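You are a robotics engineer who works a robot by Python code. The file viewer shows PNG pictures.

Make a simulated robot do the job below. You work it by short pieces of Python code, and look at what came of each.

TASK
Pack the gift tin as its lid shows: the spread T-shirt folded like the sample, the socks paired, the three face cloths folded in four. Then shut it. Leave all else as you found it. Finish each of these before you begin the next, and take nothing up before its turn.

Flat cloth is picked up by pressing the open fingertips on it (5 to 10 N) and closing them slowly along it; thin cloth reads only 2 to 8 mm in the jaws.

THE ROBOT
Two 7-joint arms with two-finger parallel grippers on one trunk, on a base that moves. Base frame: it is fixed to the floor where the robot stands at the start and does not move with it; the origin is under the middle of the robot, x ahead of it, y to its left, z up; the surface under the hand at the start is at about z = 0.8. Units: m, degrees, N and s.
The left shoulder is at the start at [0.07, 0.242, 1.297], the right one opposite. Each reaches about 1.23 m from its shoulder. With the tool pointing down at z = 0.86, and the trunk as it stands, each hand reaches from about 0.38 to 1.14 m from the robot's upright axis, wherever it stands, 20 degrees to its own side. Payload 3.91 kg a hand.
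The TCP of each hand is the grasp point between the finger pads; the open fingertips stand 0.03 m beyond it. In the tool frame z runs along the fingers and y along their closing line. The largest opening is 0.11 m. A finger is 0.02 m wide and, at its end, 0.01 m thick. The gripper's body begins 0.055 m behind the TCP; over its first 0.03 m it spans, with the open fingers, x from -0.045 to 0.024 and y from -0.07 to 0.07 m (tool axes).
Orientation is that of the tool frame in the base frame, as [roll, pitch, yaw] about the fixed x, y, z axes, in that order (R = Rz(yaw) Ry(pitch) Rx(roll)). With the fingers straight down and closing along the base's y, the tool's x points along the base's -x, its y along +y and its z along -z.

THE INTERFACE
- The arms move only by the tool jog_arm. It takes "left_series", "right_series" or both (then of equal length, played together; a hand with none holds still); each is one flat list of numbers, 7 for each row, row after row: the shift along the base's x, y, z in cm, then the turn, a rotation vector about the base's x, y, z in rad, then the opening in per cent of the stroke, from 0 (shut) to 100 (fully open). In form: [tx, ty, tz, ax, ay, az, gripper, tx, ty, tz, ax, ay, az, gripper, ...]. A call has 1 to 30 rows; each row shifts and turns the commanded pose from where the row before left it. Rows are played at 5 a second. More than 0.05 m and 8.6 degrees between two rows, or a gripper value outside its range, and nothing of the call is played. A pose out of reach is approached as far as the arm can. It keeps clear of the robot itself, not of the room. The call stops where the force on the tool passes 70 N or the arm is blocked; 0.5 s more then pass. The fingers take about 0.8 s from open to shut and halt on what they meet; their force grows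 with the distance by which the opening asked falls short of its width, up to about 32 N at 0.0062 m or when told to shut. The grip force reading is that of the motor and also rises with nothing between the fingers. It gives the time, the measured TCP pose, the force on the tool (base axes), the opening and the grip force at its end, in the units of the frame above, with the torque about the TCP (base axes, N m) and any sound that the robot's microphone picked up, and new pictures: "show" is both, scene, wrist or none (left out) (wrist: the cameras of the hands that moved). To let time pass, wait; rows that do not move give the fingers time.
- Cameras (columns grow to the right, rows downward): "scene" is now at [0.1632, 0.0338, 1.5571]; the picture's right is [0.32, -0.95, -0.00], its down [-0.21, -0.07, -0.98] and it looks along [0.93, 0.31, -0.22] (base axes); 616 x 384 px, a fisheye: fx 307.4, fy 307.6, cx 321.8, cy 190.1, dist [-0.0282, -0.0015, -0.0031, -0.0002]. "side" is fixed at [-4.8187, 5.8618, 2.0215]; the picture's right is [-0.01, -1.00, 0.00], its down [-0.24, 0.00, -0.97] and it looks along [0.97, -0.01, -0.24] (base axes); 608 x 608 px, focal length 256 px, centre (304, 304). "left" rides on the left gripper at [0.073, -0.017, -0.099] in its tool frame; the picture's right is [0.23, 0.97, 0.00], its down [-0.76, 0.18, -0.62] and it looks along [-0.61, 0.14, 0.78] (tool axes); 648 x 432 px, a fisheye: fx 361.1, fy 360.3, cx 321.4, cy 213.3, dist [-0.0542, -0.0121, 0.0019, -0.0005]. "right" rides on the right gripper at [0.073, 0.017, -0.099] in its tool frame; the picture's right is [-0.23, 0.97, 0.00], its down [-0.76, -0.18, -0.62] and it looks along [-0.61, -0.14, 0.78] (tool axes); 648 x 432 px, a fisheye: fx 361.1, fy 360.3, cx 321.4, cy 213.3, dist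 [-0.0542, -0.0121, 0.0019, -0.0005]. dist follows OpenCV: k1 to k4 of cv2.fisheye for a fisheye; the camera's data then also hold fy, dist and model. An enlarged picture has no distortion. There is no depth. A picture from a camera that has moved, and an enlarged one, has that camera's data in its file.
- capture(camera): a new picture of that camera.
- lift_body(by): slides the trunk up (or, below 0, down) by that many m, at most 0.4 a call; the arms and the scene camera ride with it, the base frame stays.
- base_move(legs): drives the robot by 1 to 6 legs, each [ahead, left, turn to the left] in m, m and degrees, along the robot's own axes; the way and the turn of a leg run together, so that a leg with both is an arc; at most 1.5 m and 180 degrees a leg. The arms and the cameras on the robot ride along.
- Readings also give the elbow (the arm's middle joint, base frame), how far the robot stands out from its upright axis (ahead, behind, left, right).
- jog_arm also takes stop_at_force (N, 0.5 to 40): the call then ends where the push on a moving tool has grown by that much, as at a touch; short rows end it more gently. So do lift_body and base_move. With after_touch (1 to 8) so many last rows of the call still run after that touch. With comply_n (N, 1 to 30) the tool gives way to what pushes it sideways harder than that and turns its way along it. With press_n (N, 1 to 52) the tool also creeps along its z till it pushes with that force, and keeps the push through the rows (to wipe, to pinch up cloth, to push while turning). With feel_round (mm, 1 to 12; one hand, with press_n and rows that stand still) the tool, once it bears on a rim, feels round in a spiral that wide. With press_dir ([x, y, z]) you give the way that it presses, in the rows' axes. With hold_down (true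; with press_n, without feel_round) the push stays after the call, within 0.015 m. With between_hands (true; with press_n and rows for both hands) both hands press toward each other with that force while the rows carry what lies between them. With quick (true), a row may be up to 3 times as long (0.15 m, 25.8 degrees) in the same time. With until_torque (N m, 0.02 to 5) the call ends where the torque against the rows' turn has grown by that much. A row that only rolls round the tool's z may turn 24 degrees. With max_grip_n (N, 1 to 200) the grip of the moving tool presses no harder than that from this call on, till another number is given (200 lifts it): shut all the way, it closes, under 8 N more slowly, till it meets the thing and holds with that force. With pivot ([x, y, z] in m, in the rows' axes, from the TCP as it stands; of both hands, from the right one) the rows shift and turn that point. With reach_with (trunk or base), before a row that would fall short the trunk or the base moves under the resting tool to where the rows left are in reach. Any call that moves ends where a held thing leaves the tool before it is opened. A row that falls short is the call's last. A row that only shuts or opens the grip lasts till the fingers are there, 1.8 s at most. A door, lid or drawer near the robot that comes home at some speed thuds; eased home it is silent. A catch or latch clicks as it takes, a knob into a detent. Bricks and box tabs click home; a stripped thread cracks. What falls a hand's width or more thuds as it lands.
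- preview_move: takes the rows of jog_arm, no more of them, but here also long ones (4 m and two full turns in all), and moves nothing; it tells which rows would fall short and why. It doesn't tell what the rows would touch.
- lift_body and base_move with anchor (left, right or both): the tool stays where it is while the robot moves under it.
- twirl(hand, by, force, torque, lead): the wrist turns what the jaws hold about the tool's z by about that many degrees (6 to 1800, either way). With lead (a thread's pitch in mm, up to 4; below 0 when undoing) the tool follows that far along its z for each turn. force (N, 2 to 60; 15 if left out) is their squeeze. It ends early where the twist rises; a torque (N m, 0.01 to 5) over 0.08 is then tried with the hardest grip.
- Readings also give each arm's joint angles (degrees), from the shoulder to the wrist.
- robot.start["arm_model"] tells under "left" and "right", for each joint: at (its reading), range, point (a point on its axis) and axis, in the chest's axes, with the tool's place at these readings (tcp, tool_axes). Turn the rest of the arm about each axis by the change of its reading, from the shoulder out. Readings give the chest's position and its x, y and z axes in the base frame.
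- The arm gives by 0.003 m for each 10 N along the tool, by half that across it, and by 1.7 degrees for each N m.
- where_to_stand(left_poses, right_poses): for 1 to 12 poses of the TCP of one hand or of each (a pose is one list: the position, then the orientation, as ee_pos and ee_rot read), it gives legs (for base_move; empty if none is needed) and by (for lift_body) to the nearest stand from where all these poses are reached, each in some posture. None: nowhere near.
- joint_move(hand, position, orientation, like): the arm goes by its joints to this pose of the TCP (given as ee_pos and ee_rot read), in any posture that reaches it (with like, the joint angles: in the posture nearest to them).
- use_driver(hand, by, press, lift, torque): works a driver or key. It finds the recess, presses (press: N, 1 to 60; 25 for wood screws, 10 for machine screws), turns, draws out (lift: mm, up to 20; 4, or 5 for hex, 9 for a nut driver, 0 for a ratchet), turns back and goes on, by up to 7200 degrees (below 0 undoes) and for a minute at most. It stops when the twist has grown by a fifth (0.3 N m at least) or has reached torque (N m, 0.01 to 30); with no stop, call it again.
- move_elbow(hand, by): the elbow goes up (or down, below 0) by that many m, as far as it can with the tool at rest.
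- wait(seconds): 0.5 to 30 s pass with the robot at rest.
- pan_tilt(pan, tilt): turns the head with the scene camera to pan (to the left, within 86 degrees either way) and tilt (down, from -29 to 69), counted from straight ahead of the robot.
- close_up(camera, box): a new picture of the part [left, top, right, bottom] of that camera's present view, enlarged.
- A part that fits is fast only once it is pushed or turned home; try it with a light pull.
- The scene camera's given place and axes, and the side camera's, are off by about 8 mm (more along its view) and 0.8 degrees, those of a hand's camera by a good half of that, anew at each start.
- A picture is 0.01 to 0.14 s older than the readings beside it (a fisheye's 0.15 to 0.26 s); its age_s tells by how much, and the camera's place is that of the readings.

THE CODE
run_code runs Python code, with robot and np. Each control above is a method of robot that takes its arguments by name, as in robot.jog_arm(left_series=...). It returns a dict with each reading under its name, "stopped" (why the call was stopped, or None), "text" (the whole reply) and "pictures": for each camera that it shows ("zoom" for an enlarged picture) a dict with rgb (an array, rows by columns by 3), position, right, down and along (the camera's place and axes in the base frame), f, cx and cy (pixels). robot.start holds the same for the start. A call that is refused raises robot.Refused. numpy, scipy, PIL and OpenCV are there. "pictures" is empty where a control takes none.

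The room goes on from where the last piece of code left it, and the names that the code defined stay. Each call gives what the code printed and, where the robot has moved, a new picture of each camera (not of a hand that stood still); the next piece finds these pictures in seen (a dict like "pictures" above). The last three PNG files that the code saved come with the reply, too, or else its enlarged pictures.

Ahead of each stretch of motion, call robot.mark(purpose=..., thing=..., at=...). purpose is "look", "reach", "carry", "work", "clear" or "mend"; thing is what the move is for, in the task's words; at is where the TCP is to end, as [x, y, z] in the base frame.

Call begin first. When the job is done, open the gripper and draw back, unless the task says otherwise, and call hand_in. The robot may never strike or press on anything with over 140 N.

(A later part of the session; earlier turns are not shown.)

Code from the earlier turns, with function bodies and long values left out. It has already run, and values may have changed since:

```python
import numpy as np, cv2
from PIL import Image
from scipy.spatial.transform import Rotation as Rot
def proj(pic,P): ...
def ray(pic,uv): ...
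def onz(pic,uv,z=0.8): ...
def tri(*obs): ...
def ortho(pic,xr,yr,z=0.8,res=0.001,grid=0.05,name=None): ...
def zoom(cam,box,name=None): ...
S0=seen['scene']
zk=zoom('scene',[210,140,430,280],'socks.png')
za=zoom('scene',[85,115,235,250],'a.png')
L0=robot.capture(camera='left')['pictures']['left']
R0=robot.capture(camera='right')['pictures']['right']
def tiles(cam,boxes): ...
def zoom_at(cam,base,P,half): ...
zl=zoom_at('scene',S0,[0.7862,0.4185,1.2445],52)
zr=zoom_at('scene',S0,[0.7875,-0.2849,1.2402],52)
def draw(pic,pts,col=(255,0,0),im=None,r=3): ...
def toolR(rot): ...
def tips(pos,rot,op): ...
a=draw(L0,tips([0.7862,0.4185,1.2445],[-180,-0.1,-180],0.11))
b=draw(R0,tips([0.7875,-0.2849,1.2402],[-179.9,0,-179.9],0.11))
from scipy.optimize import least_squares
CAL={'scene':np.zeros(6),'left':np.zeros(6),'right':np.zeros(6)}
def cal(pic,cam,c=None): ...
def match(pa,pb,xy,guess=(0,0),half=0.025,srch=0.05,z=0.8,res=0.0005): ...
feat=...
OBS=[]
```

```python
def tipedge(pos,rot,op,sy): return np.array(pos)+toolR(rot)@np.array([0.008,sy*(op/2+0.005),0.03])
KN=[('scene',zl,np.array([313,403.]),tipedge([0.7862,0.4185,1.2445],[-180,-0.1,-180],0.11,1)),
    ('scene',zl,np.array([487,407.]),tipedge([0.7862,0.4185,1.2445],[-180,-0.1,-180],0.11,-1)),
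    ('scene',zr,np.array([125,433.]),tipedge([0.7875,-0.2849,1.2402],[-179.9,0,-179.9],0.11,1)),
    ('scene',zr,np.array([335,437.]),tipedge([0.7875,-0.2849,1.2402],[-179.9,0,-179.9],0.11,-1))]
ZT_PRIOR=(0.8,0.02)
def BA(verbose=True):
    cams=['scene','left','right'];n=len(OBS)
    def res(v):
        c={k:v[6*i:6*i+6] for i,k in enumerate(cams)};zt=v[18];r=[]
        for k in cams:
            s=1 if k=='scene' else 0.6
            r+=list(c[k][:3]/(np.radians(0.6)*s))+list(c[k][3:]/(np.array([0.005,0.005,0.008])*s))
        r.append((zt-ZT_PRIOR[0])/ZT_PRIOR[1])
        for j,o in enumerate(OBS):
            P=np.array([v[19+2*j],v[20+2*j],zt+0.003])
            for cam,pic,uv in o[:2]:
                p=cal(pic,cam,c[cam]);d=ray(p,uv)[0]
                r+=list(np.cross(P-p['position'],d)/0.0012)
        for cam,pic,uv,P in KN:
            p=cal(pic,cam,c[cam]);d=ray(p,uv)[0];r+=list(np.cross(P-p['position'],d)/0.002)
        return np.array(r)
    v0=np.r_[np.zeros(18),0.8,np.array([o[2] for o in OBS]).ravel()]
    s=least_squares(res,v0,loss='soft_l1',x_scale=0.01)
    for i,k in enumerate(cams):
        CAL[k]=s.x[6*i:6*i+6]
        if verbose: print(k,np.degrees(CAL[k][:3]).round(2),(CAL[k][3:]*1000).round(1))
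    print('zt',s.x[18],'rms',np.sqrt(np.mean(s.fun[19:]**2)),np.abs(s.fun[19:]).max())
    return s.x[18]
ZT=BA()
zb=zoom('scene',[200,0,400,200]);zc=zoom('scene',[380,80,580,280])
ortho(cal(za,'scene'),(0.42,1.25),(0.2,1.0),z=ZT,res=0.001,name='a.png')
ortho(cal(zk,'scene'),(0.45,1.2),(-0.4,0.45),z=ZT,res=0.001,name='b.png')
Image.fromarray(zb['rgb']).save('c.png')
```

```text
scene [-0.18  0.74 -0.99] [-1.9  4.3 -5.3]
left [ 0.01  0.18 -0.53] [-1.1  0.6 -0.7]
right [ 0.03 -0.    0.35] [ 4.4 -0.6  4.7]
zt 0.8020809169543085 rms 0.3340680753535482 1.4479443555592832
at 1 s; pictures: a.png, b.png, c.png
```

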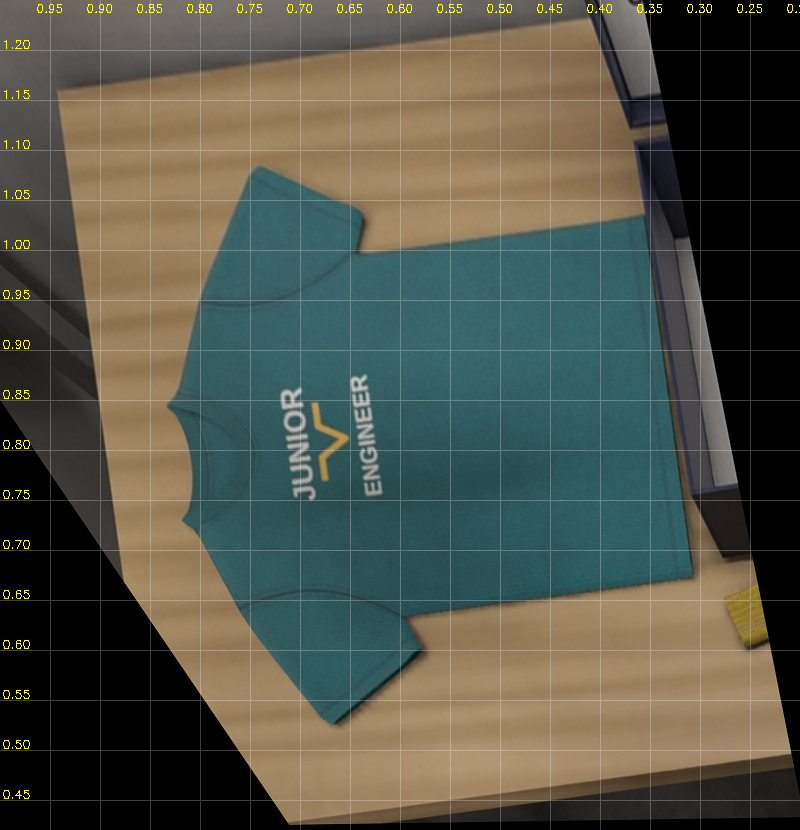

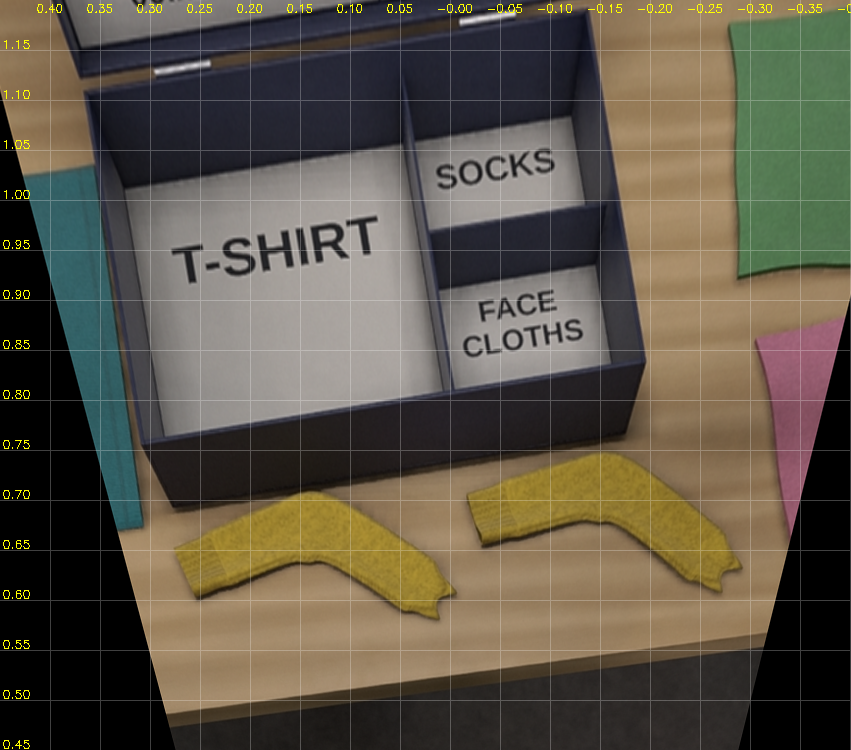

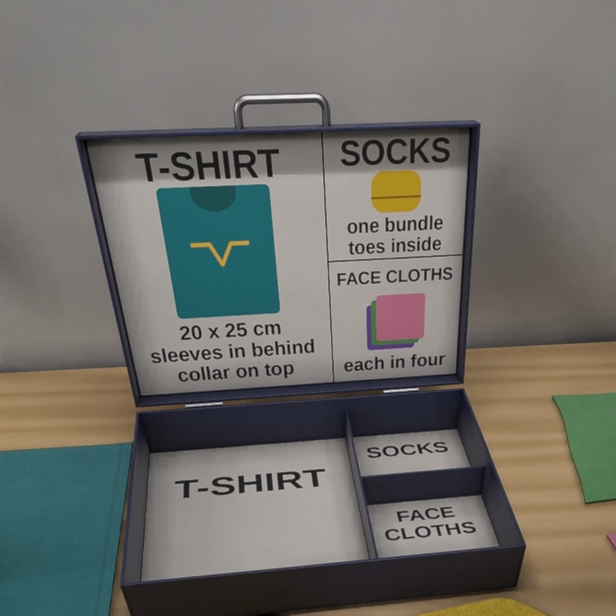

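```python
from scipy.interpolate import PchipInterpolator
from scipy.spatial.transform import Slerp
ANG=np.radians(7.6);U=np.array([np.cos(ANG),np.sin(ANG),0]);V=np.array([-np.sin(ANG),np.cos(ANG),0]);Z=np.array([0,0,1.])
def W(u,v,z): return u*U+v*V+z*Z
def T(p): p=np.array(p,float);return np.stack([p@U,p@V,p@Z],-1)
ST={}
def upd(r):
    for k,v in r.items():
        if k not in('pictures','text'): ST[k]=v
    return r
def pose(h): return np.array(ST[h+'_ee_pos'],float),Rot.from_euler('xyz',ST[h+'_ee_rot'],degrees=True)
RD=Rot.from_matrix(np.diag([-1.,1,-1]))
def ori(yaw=0,lean=0,leandir=0):
    # fingers down, yaw (deg) from the table's axes; the hand's top leans by `lean` toward table direction leandir (0=+u, 90=+v)
    a=np.radians(leandir)+ANG;ax=np.array([-np.sin(a),np.cos(a),0])
    return Rot.from_rotvec(ax*np.radians(lean))*Rot.from_rotvec(Z*(np.radians(yaw)+ANG))*RD
def K(u,v,h,R,op=None):
    # key by the fingertip middle, h above the table; op in mm
    return (W(u,v,ZT+h),R,op)
GRIP={'left':110.,'right':110.}
def tip(h):
    p,R=pose(h);t=T(p+R.apply([0,0,0.03]));t[2]-=ZT;return t
def tcp(k): return (k[0]-k[1].apply([0,0,0.03]))
def plan(L=None,R=None,step=0.035,astep=7.0,ostep=25.,ease=True):
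    H={h:k for h,k in(('left',L),('right',R)) if k}
    n=len(next(iter(H.values())));ks={}
    for h,k in H.items():
        p,Rr=pose(h);cur=[(p+Rr.apply([0,0,0.03]),Rr,GRIP[h])]
        for a in k: cur.append((np.array(a[0],float),a[1] if a[1] is not None else cur[-1][1],a[2] if a[2] is not None else cur[-1][2]))
        ks[h]=cur
    steps=np.broadcast_to(step,(n,))
    s=[0]
    for i in range(n):
        c=0.3
        for h,k in ks.items():
            c=max(c,np.linalg.norm(k[i+1][0]-k[i][0])/steps[i],np.degrees((k[i+1][1]*k[i][1].inv()).magnitude())/astep,abs(k[i+1][2]-k[i][2])/ostep)
        s.append(s[-1]+c)
    s=np.array(s);N=int(np.ceil(s[-1]+(1.5 if ease else 0)))
    while True:
        w=np.ones(N)
        if ease and N>=4: w[0]=0.5;w[-1]=0.35;w[-2]=0.7
        t=np.r_[0,np.cumsum(w)];t=np.clip(t/t[-1]*s[-1],0,s[-1]);out={};ok=True
        for h,k in ks.items():
            P=PchipInterpolator(s,np.array([a[0] for a in k]))(t);Rs=Slerp(s,Rot.concatenate([a[1] for a in k]))(t);O=np.interp(t,s,[a[2] for a in k])
            P=P-Rs.apply([0,0,0.03]);d=np.diff(P,axis=0);rv=(Rs[1:]*Rs[:-1].inv()).as_rotvec()
            if np.linalg.norm(d,axis=1).max()>0.049 or np.degrees(np.linalg.norm(rv,axis=1)).max()>8.4: ok=False
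            out[h]=np.c_[d*100,rv,np.clip(O[1:]/1.1,0,100)]
        if ok: return out
        N+=1
def status(r=None):
    for h in('left','right'):
        print(h,'tip',tip(h).round(4),'F',ST[h+'_force'],'op',ST[h+'_opening'],'g',ST[h+'_gripper_force'],'q',ST[h+'_joint angles'],'elb',T(ST[h+'_elbow']).round(2))
    if r is not None: print('stopped',r['stopped'],'clock',r['clock'],[l for l in r['text'].split('\n') if not l.startswith(('left_','right_','clock','trunk','robot x','stands','chest','head'))])
def play(rows,**kw):
    N=len(next(iter(rows.values())));nc=int(np.ceil(N/30));b=np.linspace(0,N,nc+1).round().astype(int)
    for i in range(nc):
        r=upd(robot.jog_arm(**{h+'_series':[float(x) for x in a[b[i]:b[i+1]].ravel()] for h,a in rows.items()},**kw))
        for h,a in rows.items(): GRIP[h]=a[b[i+1]-1,6]*1.1
        if r['stopped']: print('STOPPED',r['stopped']);break
    return r
def go(L=None,R=None,step=0.035,astep=7.0,ostep=25.,**kw):
    return play(plan(L,R,step,astep,ostep),**kw)
def prev(L=None,R=None):
    rows=plan(L,R,step=0.045,astep=8,ostep=1000,ease=False);N=len(next(iter(rows.values())));m=int(np.ceil(N/30));o={}
    for h,a in rows.items():
        q=[]
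        for i in range(0,N,m):
            c=a[i:i+m];Rr=Rot.identity()
            for x in c: Rr=Rot.from_rotvec(x[3:6])*Rr
            q+=list(c[:,:3].sum(0))+list(Rr.as_rotvec())+[c[-1,6]]
        o[h+'_series']=[float(x) for x in q]
    print(robot.preview_move(**o)['text'])
def orthoT(pic,ur,vr,h=0.003,res=0.001,grid=0.05,name=None):
    p=dict(pic)
    for k in('position','right','down','along'): p[k]=T(pic[k])
    return ortho(p,ur,vr,ZT+h,res,grid,name)
def onT(pic,uv,h=0.003):
    q=T(onz(pic,uv,ZT+h));q[:,2]-=ZT;return q
def cap(cam): return cal(robot.capture(camera=cam)['pictures'][cam],cam)
def view(cam,ur,vr,h=0.003,res=0.001,grid=0.05,name=None,raw=None,hmax=0.0):
    b=cap(cam);c=proj(b,[W(u,v,ZT+hh) for u in np.linspace(*ur,4) for v in np.linspace(*vr,4) for hh in(h,max(h,hmax))])
    Hh,Ww=b['rgb'].shape[:2];lo=c.min(0)-3;hi=c.max(0)+3;m=(lo+hi)/2;half=min(max((hi-lo).max()/2,30),Hh/2-1)
    x0=int(np.clip(m[0]-half,0,Ww-2*half));y0=int(np.clip(m[1]-half,0,Hh-2*half))
    z=cal(zoom(cam,[x0,y0,x0+int(2*half),y0+int(2*half)],raw),cam)
    orthoT(z,ur,vr,h,res,grid,name);return z
# tin and lid from the enlarged scene picture
zb_=cal(zb,'scene');zk_=cal(zk,'scene')
print('front bottom',onT(zk_,[[56,288],[456,246]],0))
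print('rim',onT(zk_,[[41,246],[464,204],[57,65],[399,40]],0.073))
for uv,vv in(((77,133),0.196),((135,404),0.192),((479,121),-0.26),((463,383),-0.264)):
    d=T(ray(zb_,uv)[0]);p=T(zb_['position']);print((p+d*(vv-p[1])/d[1]-[0,0,ZT]).round(3))
robot.mark(purpose='reach',thing='T-shirt',at=[float(x) for x in W(0.93,0.70,1.244)])
r=upd(robot.base_move(legs=[[0.072,0.388,7.5]]));print(r['text'])
```

```text
front bottom [[ 0.72403602  0.18293582  0.        ]
 [ 0.73729868 -0.27702601  0.        ]]
rim [[ 0.7214255   0.18215953  0.073     ]
 [ 0.73497973 -0.27380031  0.073     ]
 [ 1.03994576  0.19227939  0.073     ]
 [ 1.05361599 -0.26436843  0.073     ]]
[1.124 0.196 0.389]
[1.045 0.192 0.083]
[ 1.108 -0.26   0.398]
[ 1.057 -0.264  0.081]
clock: 4.7
left_ee_pos: [0.7753, 0.9053, 1.2434]
left_ee_rot: [-179.9, -0.1, -172.7]
left_force: [0.0, 0.1, -0.1]
left_wrist_torque: [0.0, 0.0, 0.0]
left_opening: 0.11
left_gripper_force: 0.2
left_joint angles: [95.3, 60.0, -81.5, 98.0, 94.3, -102.3, 38.6]
left_elbow: [0.327, 1.124, 1.33]
right_ee_pos: [0.8657, 0.2077, 1.2402]
right_ee_rot: [-179.8, 0.0, -172.6]
right_force: [-0.1, 0.1, 0.2]
right_wrist_torque: [-0.02, -0.02, 0.0]
right_opening: 0.11
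right_gripper_force: 0.1
right_joint angles: [100.5, 51.4, -88.8, 101.0, -82.3, 97.7, -129.9]
right_elbow: [0.556, -0.192, 1.364]
trunk travel left (down, up): [-0.742, 0.198]
robot x, y, heading: [0.0501, 0.391, 7.1]
stands out: [0.85, 0.27, 0.78, 0.72]
chest position: [0.0603, 0.393, 1.2961]
chest axes: [[0.9919, 0.1267, -0.0099], [-0.1268, 0.9919, -0.0013], [0.0097, 0.0025, 0.9999]]
head pan, tilt: [0.1, 47.9]
at 5 s; pictures: scene, right, left, side
```

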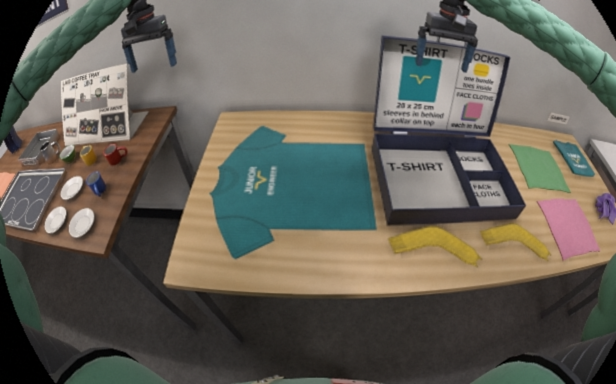

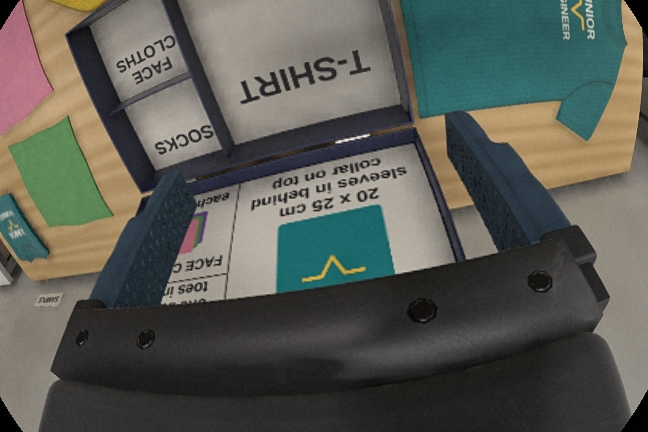

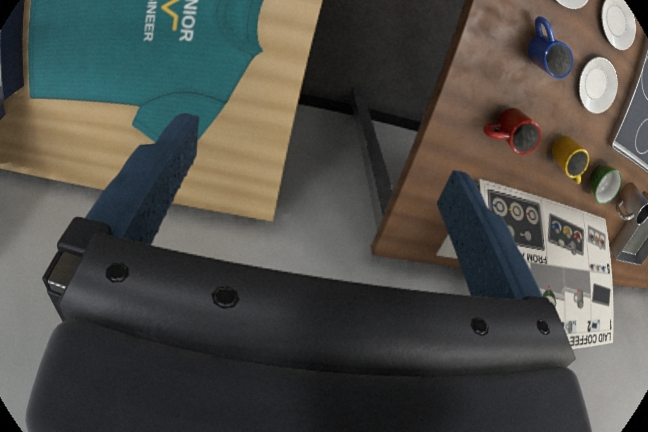

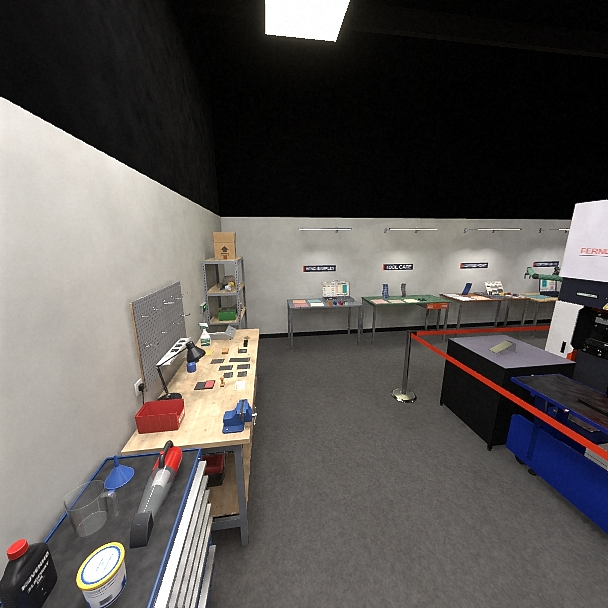

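```python
s1=view('scene',(0.5,1.28),(0.1,0.82),name='a.png')
orthoT(cal(seen['left'],'left'),(0.5,1.28),(0.1,0.82),name='b.png')
status()
prev(L=[K(0.788,0.665,0.03,ori(-90),45)],R=[K(0.788,0.237,0.03,ori(-90),45)])
prev(L=[K(0.788,0.665,0.03,ori(-90),45)],R=[K(0.788,0.237,0.03,ori(89),45)])
```

```text
left tip [0.8882 0.7948 0.4113] F [0.0, 0.1, -0.1] op 0.11 g 0.2 q [95.3, 60.0, -81.5, 98.0, 94.3, -102.3, 38.6] elb [0.47 1.07 1.33]
right tip [0.8856 0.0913 0.4081] F [-0.1, 0.1, 0.2] op 0.11 g 0.1 q [100.5, 51.4, -88.8, 101.0, -82.3, 97.7, -129.9] elb [ 0.53 -0.26  1.36]
every row is in reach
right hand would fall short: row 8, 9, 10, 11, 12 (row 8: joint 7 at its end (1 is at the shoulder); short by 0.02 m and 4.0 degrees; another posture of the arm reaches the last pose; with reach_with the robot looks for a place from which the rows are in reach)
at 5 s; pictures: scene, side, a.png, b.png
```

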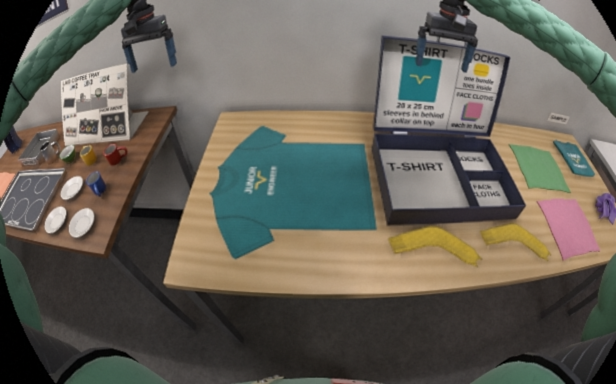

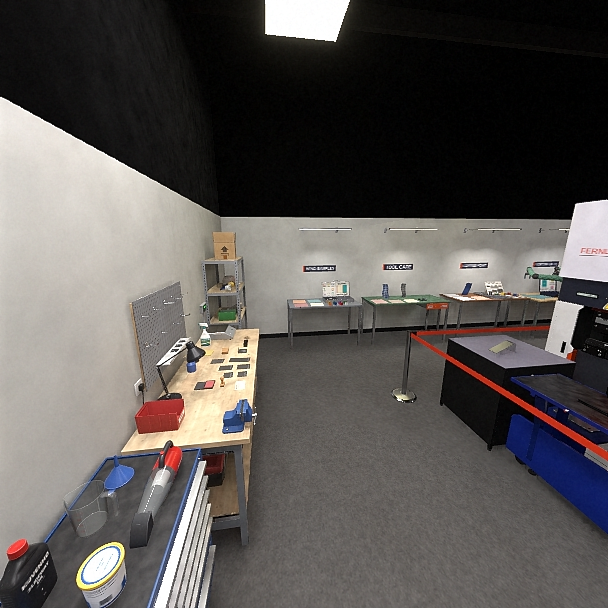

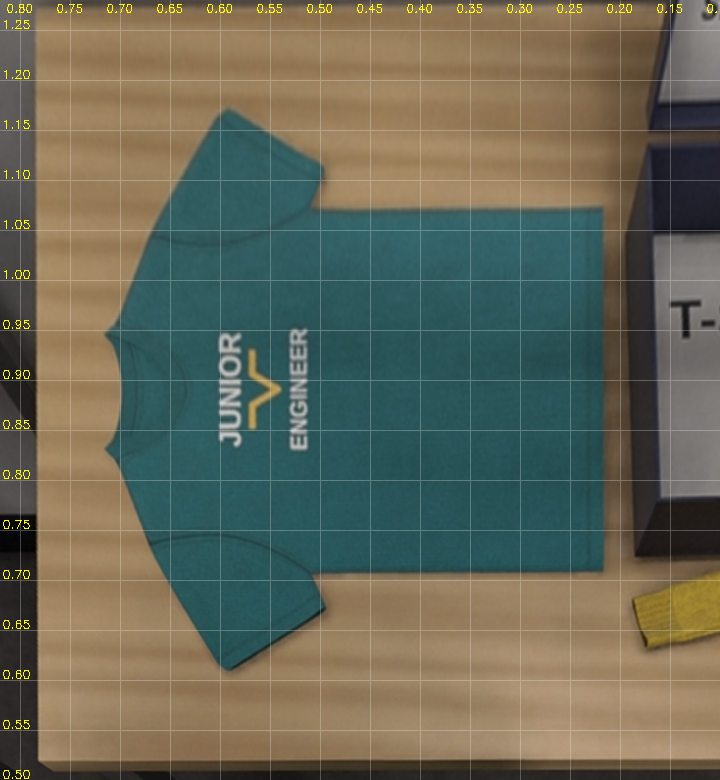

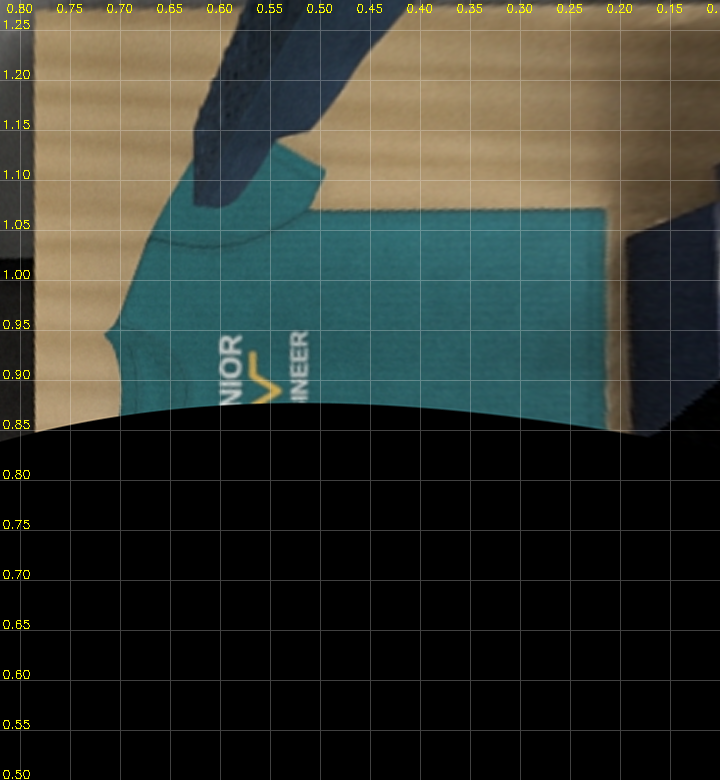

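```python
def mark(purpose,thing,k): robot.mark(purpose=purpose,thing=thing,at=[float(x) for x in tcp(k)])
kl=K(0.788,0.666,0.014,ori(-90),45);kr=K(0.788,0.236,0.014,ori(-90),45)
mark('reach','T-shirt',kl)
r=go(L=[K(0.795,0.675,0.12,ori(-85),50),kl],R=[K(0.795,0.232,0.12,ori(-85),50),kr],step=[0.042,0.03])
status(r)
```

```text
left tip [0.7868 0.6647 0.0158] F [0.2, -0.3, -0.1] op 0.045 g 0.1 q [71.5, 55.9, -95.0, 109.9, 72.5, -74.3, -32.7] elb [0.49 1.05 1.19]
right tip [0.7867 0.2342 0.0157] F [0.1, 0.2, 0.1] op 0.045 g 0.0 q [76.5, 42.1, -101.4, 108.8, -107.1, 74.1, -20.5] elb [ 0.58 -0.2   1.19]
stopped None clock 9.4 ["left joints allow a turn about the tool's z of: [140.0, -210.0]", "right joints allow a turn about the tool's z of: [200.0, -150.0]"]
at 9 s; pictures: scene, right, left, side
```

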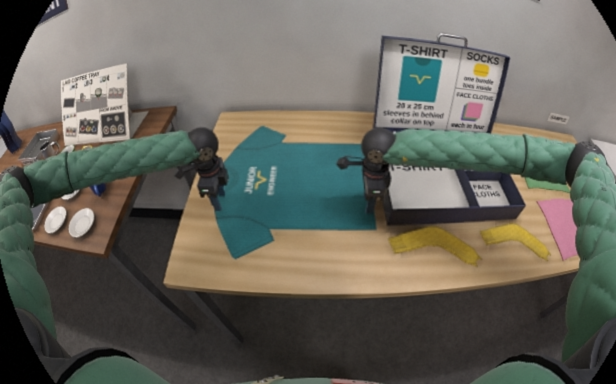

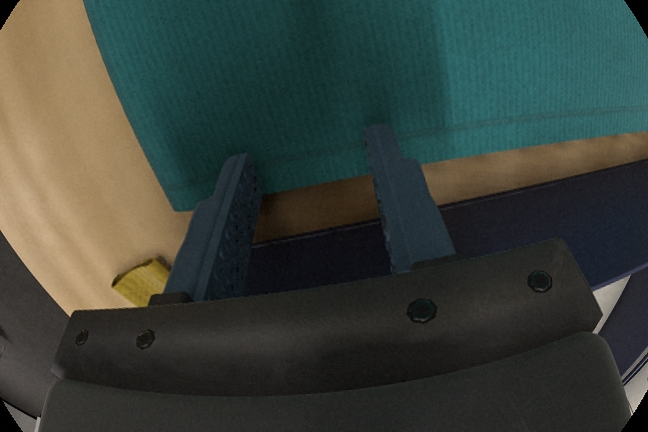

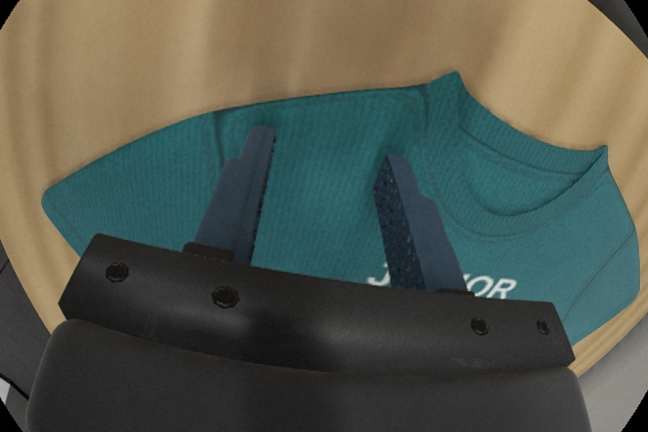

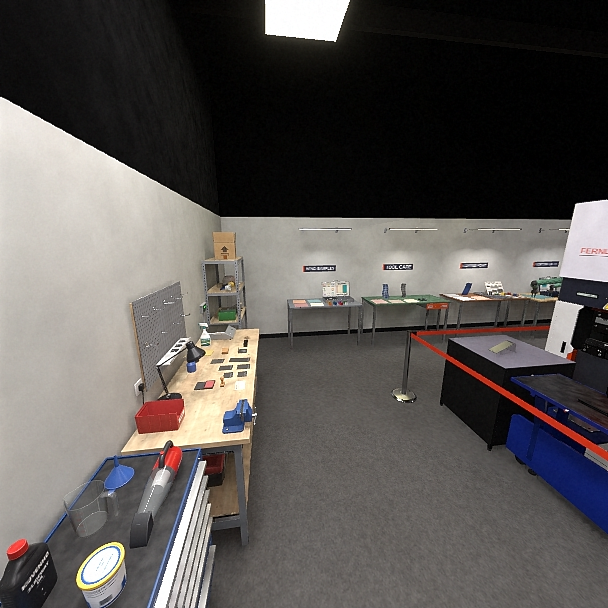

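```python
def pinch(hands,n=7,pre=7,nclose=9,**kw):
    rows={}
    for h in hands:
        o=GRIP[h]/1.1
        rows[h]=np.array([[0]*6+[o]]*pre+[[0]*6+[x] for x in np.linspace(o,0,nclose+1)[1:]]+[[0]*7])
    r=play(rows,press_n=n,**kw);status(r);return r
mark('reach','T-shirt',K(0.788,0.666,0.002,ori(-90)))
r=pinch(['left','right'])
```

```text
left tip [7.87e-01 6.64e-01 4.00e-04] F [-0.3, -0.8, 6.7] op 0.004 g 32.7 q [70.2, 55.3, -95.1, 108.9, 71.4, -73.5, -32.8] elb [0.49 1.04 1.18]
right tip [0.7866 0.2343 0.0008] F [-0.6, 0.5, 7.9] op 0.0033 g 31.3 q [75.4, 41.7, -101.7, 107.8, -108.3, 73.4, -20.4] elb [ 0.58 -0.2   1.18]
stopped None clock 16.2 ["left joints allow a turn about the tool's z of: [140.0, -210.0]", "right joints allow a turn about the tool's z of: [200.0, -150.0]"]
at 16 s; pictures: scene, right, left, side
```

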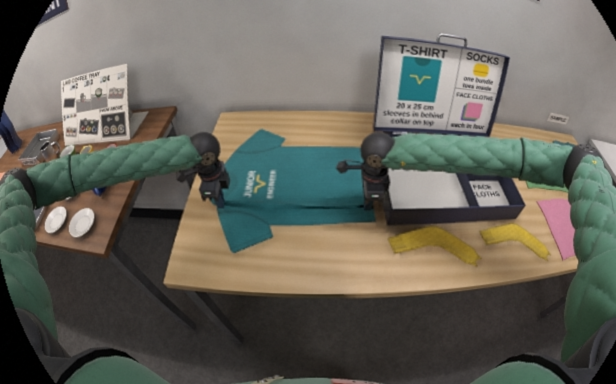

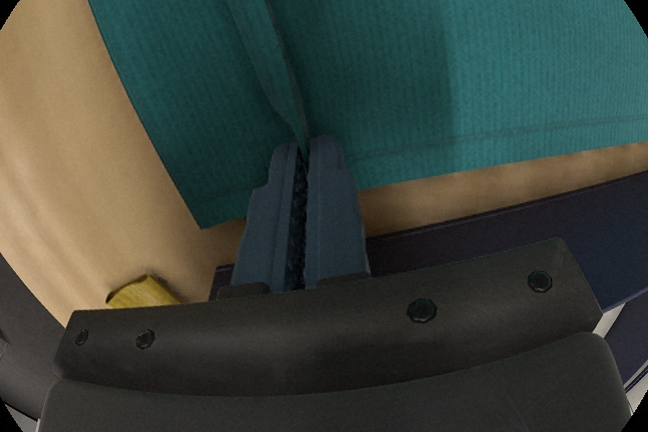

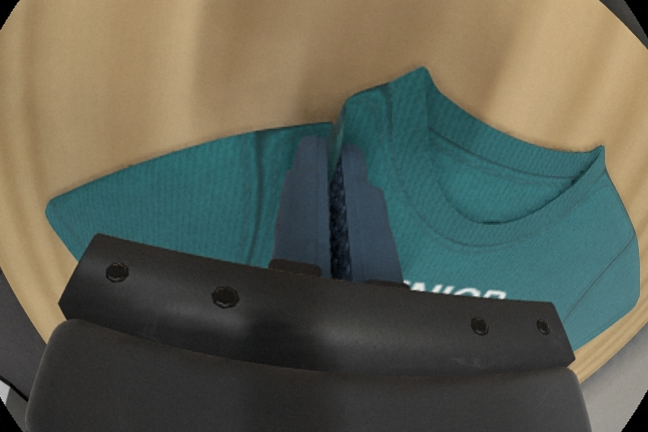

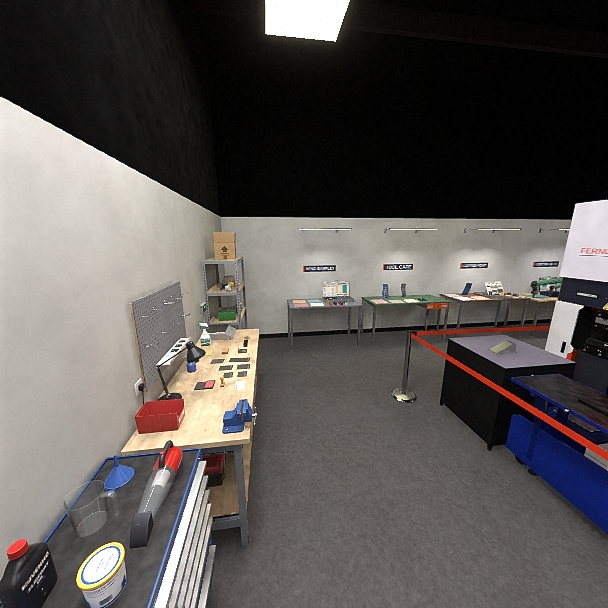

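```python
mark('work','T-shirt',K(0.98,0.69,0.02,ori(-90)))
r=go(L=[K(0.83,0.675,0.14,ori(-90))],R=[K(0.83,0.247,0.14,ori(-90))],step=0.022)
status(r)
_=zoom('scene',[200,120,400,280],'a.png')
```

```text
left tip [0.8299 0.6755 0.1367] F [0.1, -0.4, -0.4] op 0.004 g 32.2 q [78.9, 56.6, -90.3, 109.3, 80.5, -82.8, -36.3] elb [0.5  1.05 1.23]
right tip [0.8293 0.2468 0.1375] F [-0.6, 0.4, 0.0] op 0.0032 g 31.8 q [83.7, 41.3, -96.3, 107.8, -97.9, 81.3, -22.9] elb [ 0.59 -0.19  1.25]
stopped None clock 18.8 ["left joints allow a turn about the tool's z of: [130.0, -210.0]", "right joints allow a turn about the tool's z of: [200.0, -140.0]"]
at 19 s; pictures: scene, right, left, side, a.png
```

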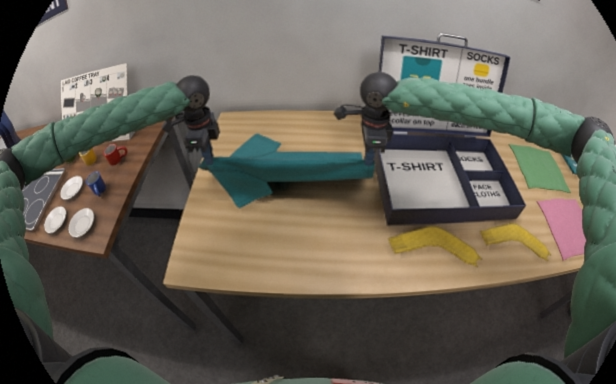

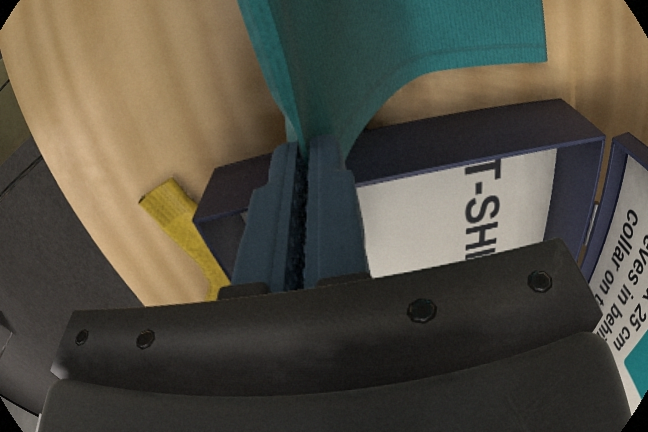

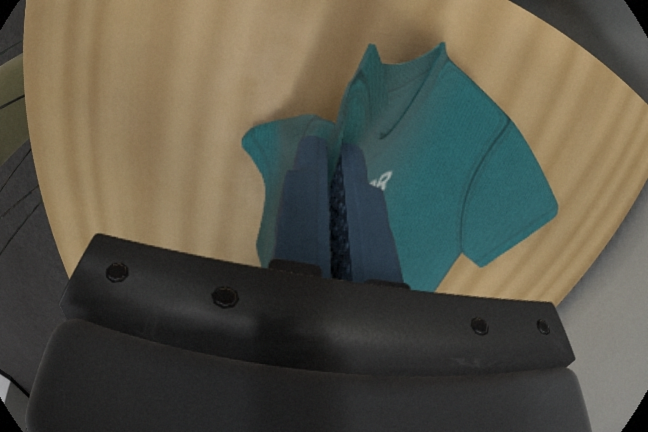

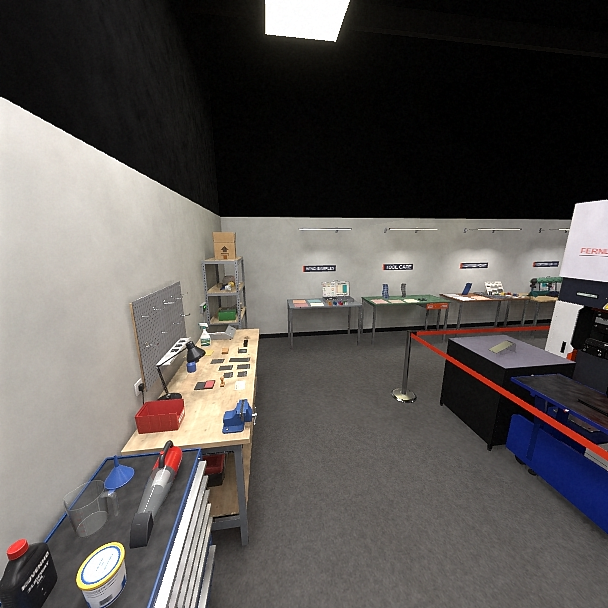

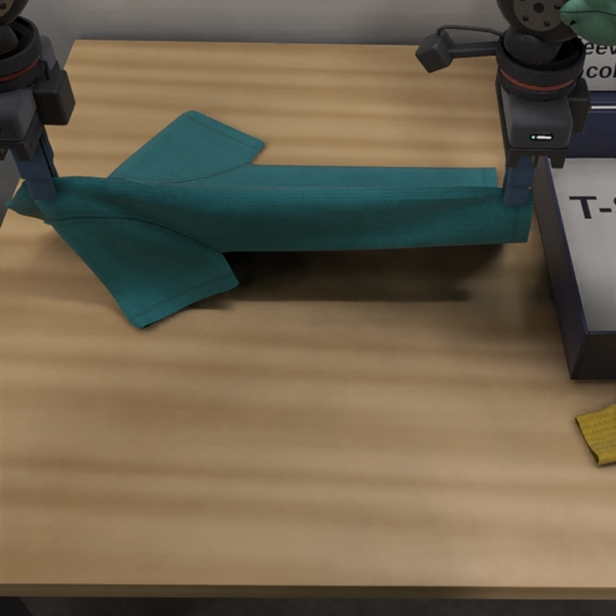

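```python
def both(u,h,lean=0,op=None,vl=0.70,vr=0.27,ld=0): return K(u,vl,h,ori(-90,lean,ld),op),K(u,vr,h,ori(-90,lean,ld),op)
ks=[both(0.76,0.29,vl=0.69,vr=0.26),both(0.62,0.395),both(0.54,0.405)]
prev(L=[k[0] for k in ks],R=[k[1] for k in ks])
r=go(L=[k[0] for k in ks],R=[k[1] for k in ks],step=0.026)
status(r)
_=zoom('scene',[130,60,440,370],'a.png')
```

```text
every row is in reach
left tip [0.54   0.7004 0.4058] F [0.3, -0.4, -0.5] op 0.004 g 31.6 q [97.1, 77.5, -75.7, 144.1, 108.1, -101.0, -21.0] elb [0.32 1.14 1.32]
right tip [0.5407 0.2712 0.4042] F [-0.3, 0.4, -0.4] op 0.0032 g 32.2 q [102.7, 46.1, -82.3, 142.3, -72.0, 93.0, 7.0] elb [ 0.56 -0.23  1.39]
stopped None clock 23.2 ["left joints allow a turn about the tool's z of: [150.0, -190.0]", "right joints allow a turn about the tool's z of: [170.0, -180.0]"]
at 23 s; pictures: scene, right, left, side, a.png
```

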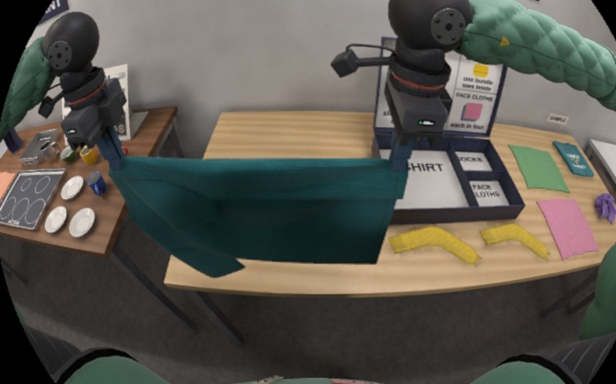

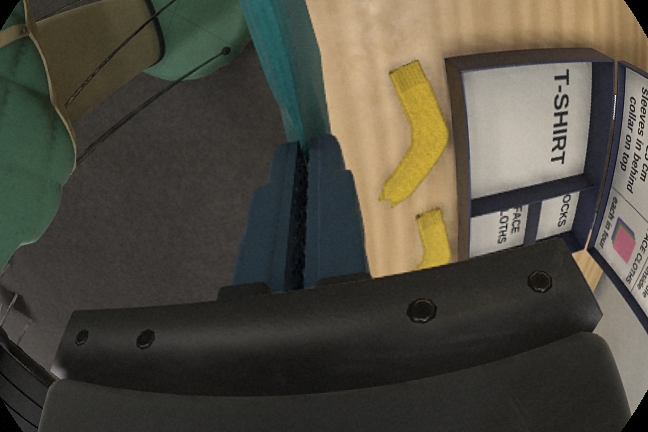

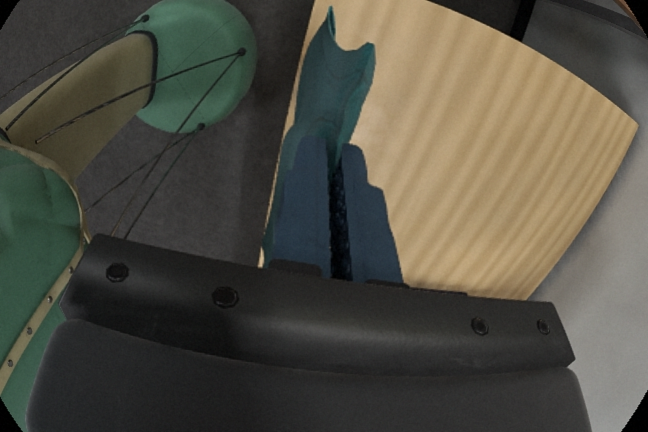

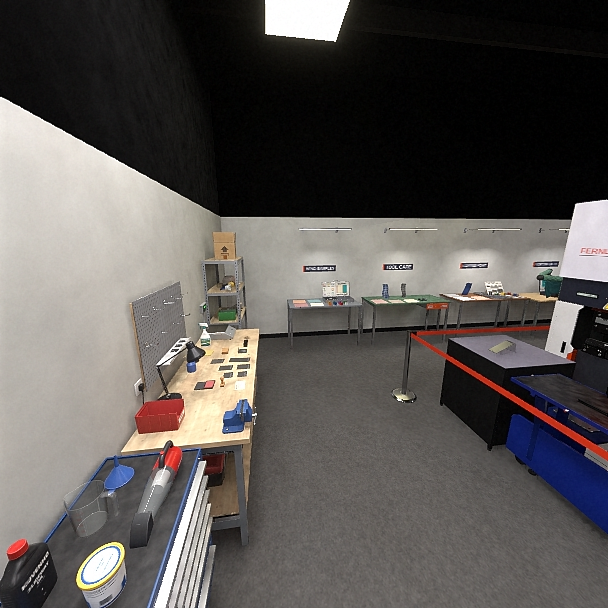

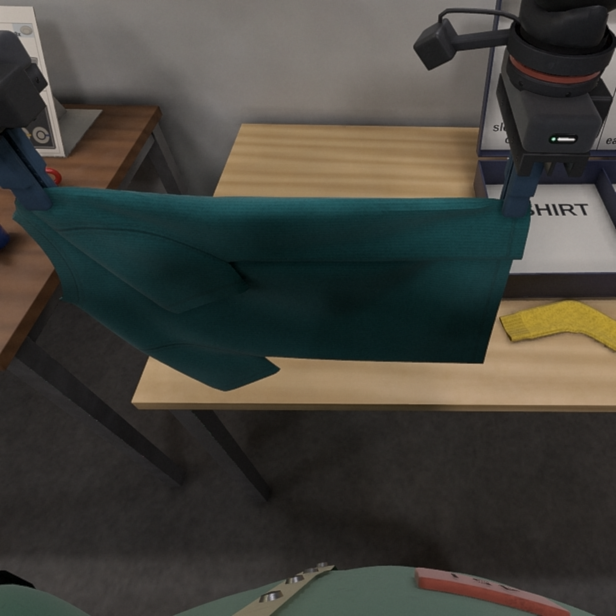

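```python
ks=[both(0.57,0.37,0),both(0.68,0.265,5),both(0.81,0.135,14),both(0.90,0.045,22),both(0.935,0.017,25)]
prev(L=[k[0] for k in ks],R=[k[1] for k in ks])
r=go(L=[k[0] for k in ks],R=[k[1] for k in ks],step=[0.02,0.024,0.024,0.02,0.014])
status(r)
s=view('scene',(0.5,1.1),(0.15,0.82),name='a.png',raw='b.png')
```

```text
every row is in reach
left tip [0.9346 0.6989 0.017 ] F [0.1, -0.5, 0.1] op 0.0039 g 32.3 q [74.2, 39.3, -93.1, 71.4, 95.5, -94.0, -57.7] elb [0.6  0.93 1.18]
right tip [0.9343 0.2689 0.017 ] F [-0.7, 0.5, -0.8] op 0.0032 g 32.0 q [76.3, 24.2, -96.7, 69.3, -80.3, 91.3, -45.6] elb [ 0.66 -0.05  1.17]
stopped None clock 32.3 ["left joints allow a turn about the tool's z of: [110.0, -230.0]", "right joints allow a turn about the tool's z of: [220.0, -120.0]"]
at 33 s; pictures: scene, right, left, side, b.png, a.png
```

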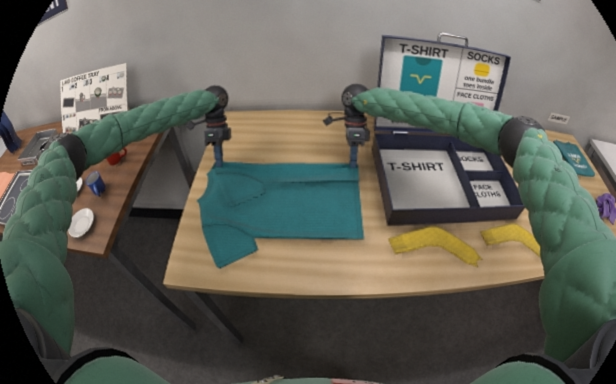

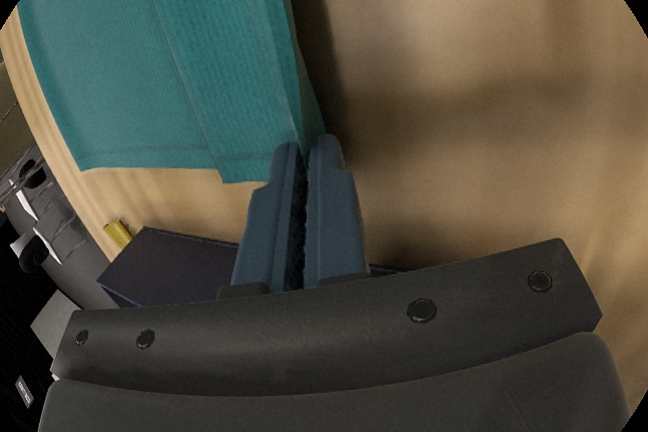

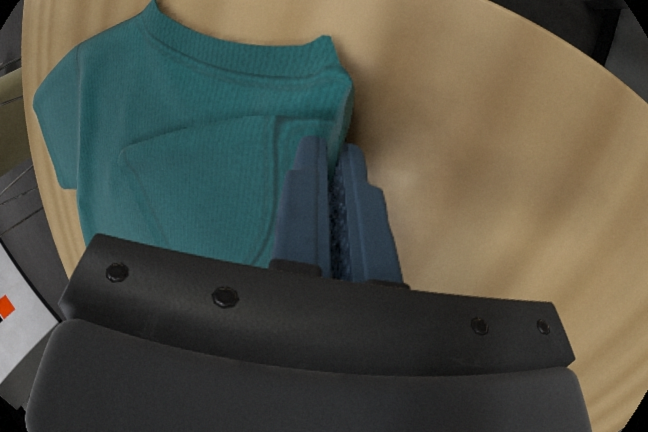

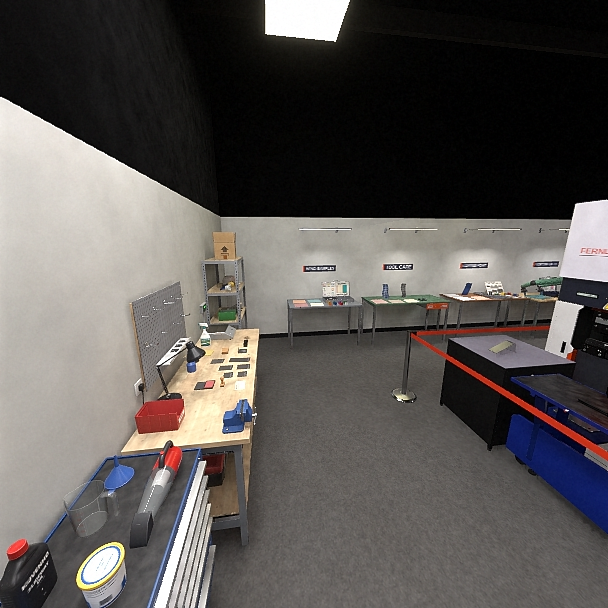

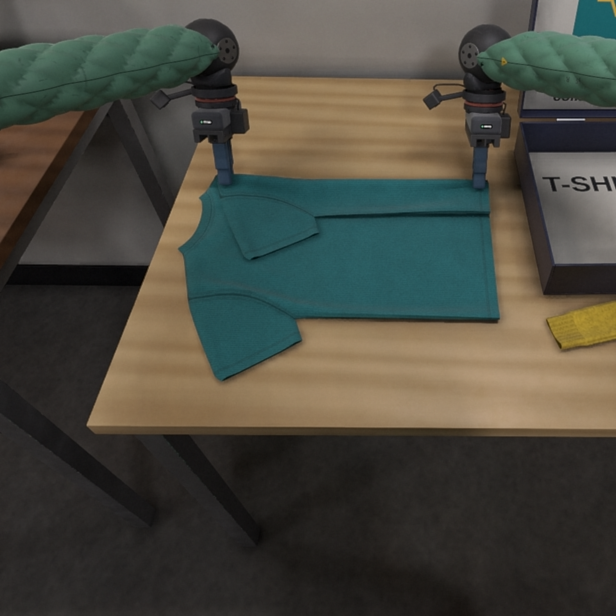

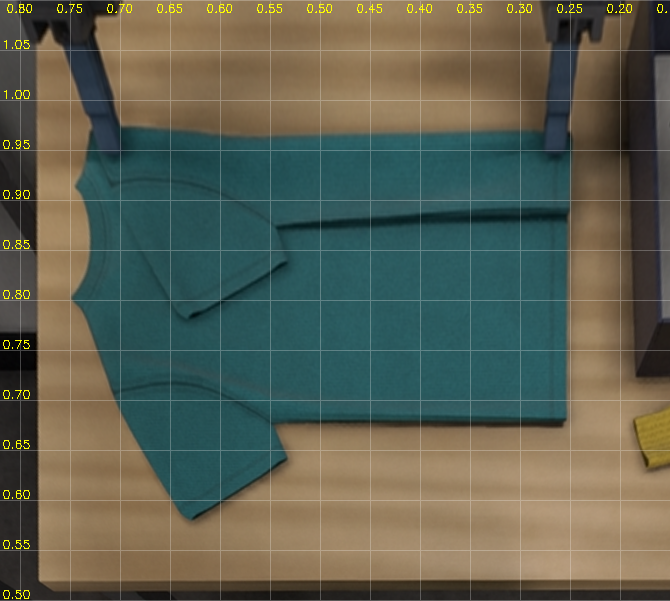

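```python
def grip(L=None,R=None,n=2,hold=2,**kw):
    rows={}
    for h,o in(('left',L),('right',R)):
        if o is not None: rows[h]=np.array([[0]*6+[x] for x in np.linspace(GRIP[h],o,n+1)[1:]/1.1]+[[0]*6+[o/1.1]]*hold)
    return play(rows,**kw)
mark('clear','T-shirt',K(0.97,0.70,0.07,ori(-90,20)))
grip(26,26,n=3,hold=1)
mark('reach','T-shirt',K(0.615,0.62,0.05,ori(-90)))
r=go(L=[K(0.962,0.70,0.055,ori(-90,24),30),K(0.92,0.69,0.10,ori(-90,16),32),K(0.68,0.635,0.09,ori(-90),32),K(0.618,0.621,0.045,ori(-90),32)],
     R=[K(0.962,0.27,0.055,ori(-90,24),30),K(0.92,0.27,0.10,ori(-90,16),32),K(0.75,0.274,0.09,ori(-90),32),K(0.708,0.275,0.045,ori(-90),32)],step=[0.018,0.03,0.04,0.03])
status(r)
s=view('scene',(0.5,1.1),(0.15,0.82),name='a.png',raw='b.png')
```

```text
left tip [0.6167 0.6212 0.0462] F [0.2, 0.0, 0.0] op 0.033 g 0.0 q [69.4, 61.5, -97.4, 132.2, 64.6, -78.2, -15.4] elb [0.44 1.08 1.19]
right tip [0.7074 0.2753 0.0463] F [0.0, 0.2, 0.2] op 0.0325 g 0.0 q [77.8, 41.5, -102.4, 119.1, -108.8, 76.7, -9.6] elb [ 0.58 -0.2   1.2 ]
stopped None clock 37.7 ["left joints allow a turn about the tool's z of: [160.0, -190.0]", "right joints allow a turn about the tool's z of: [190.0, -160.0]"]
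at 38 s; pictures: scene, right, left, side, b.png, a.png
```

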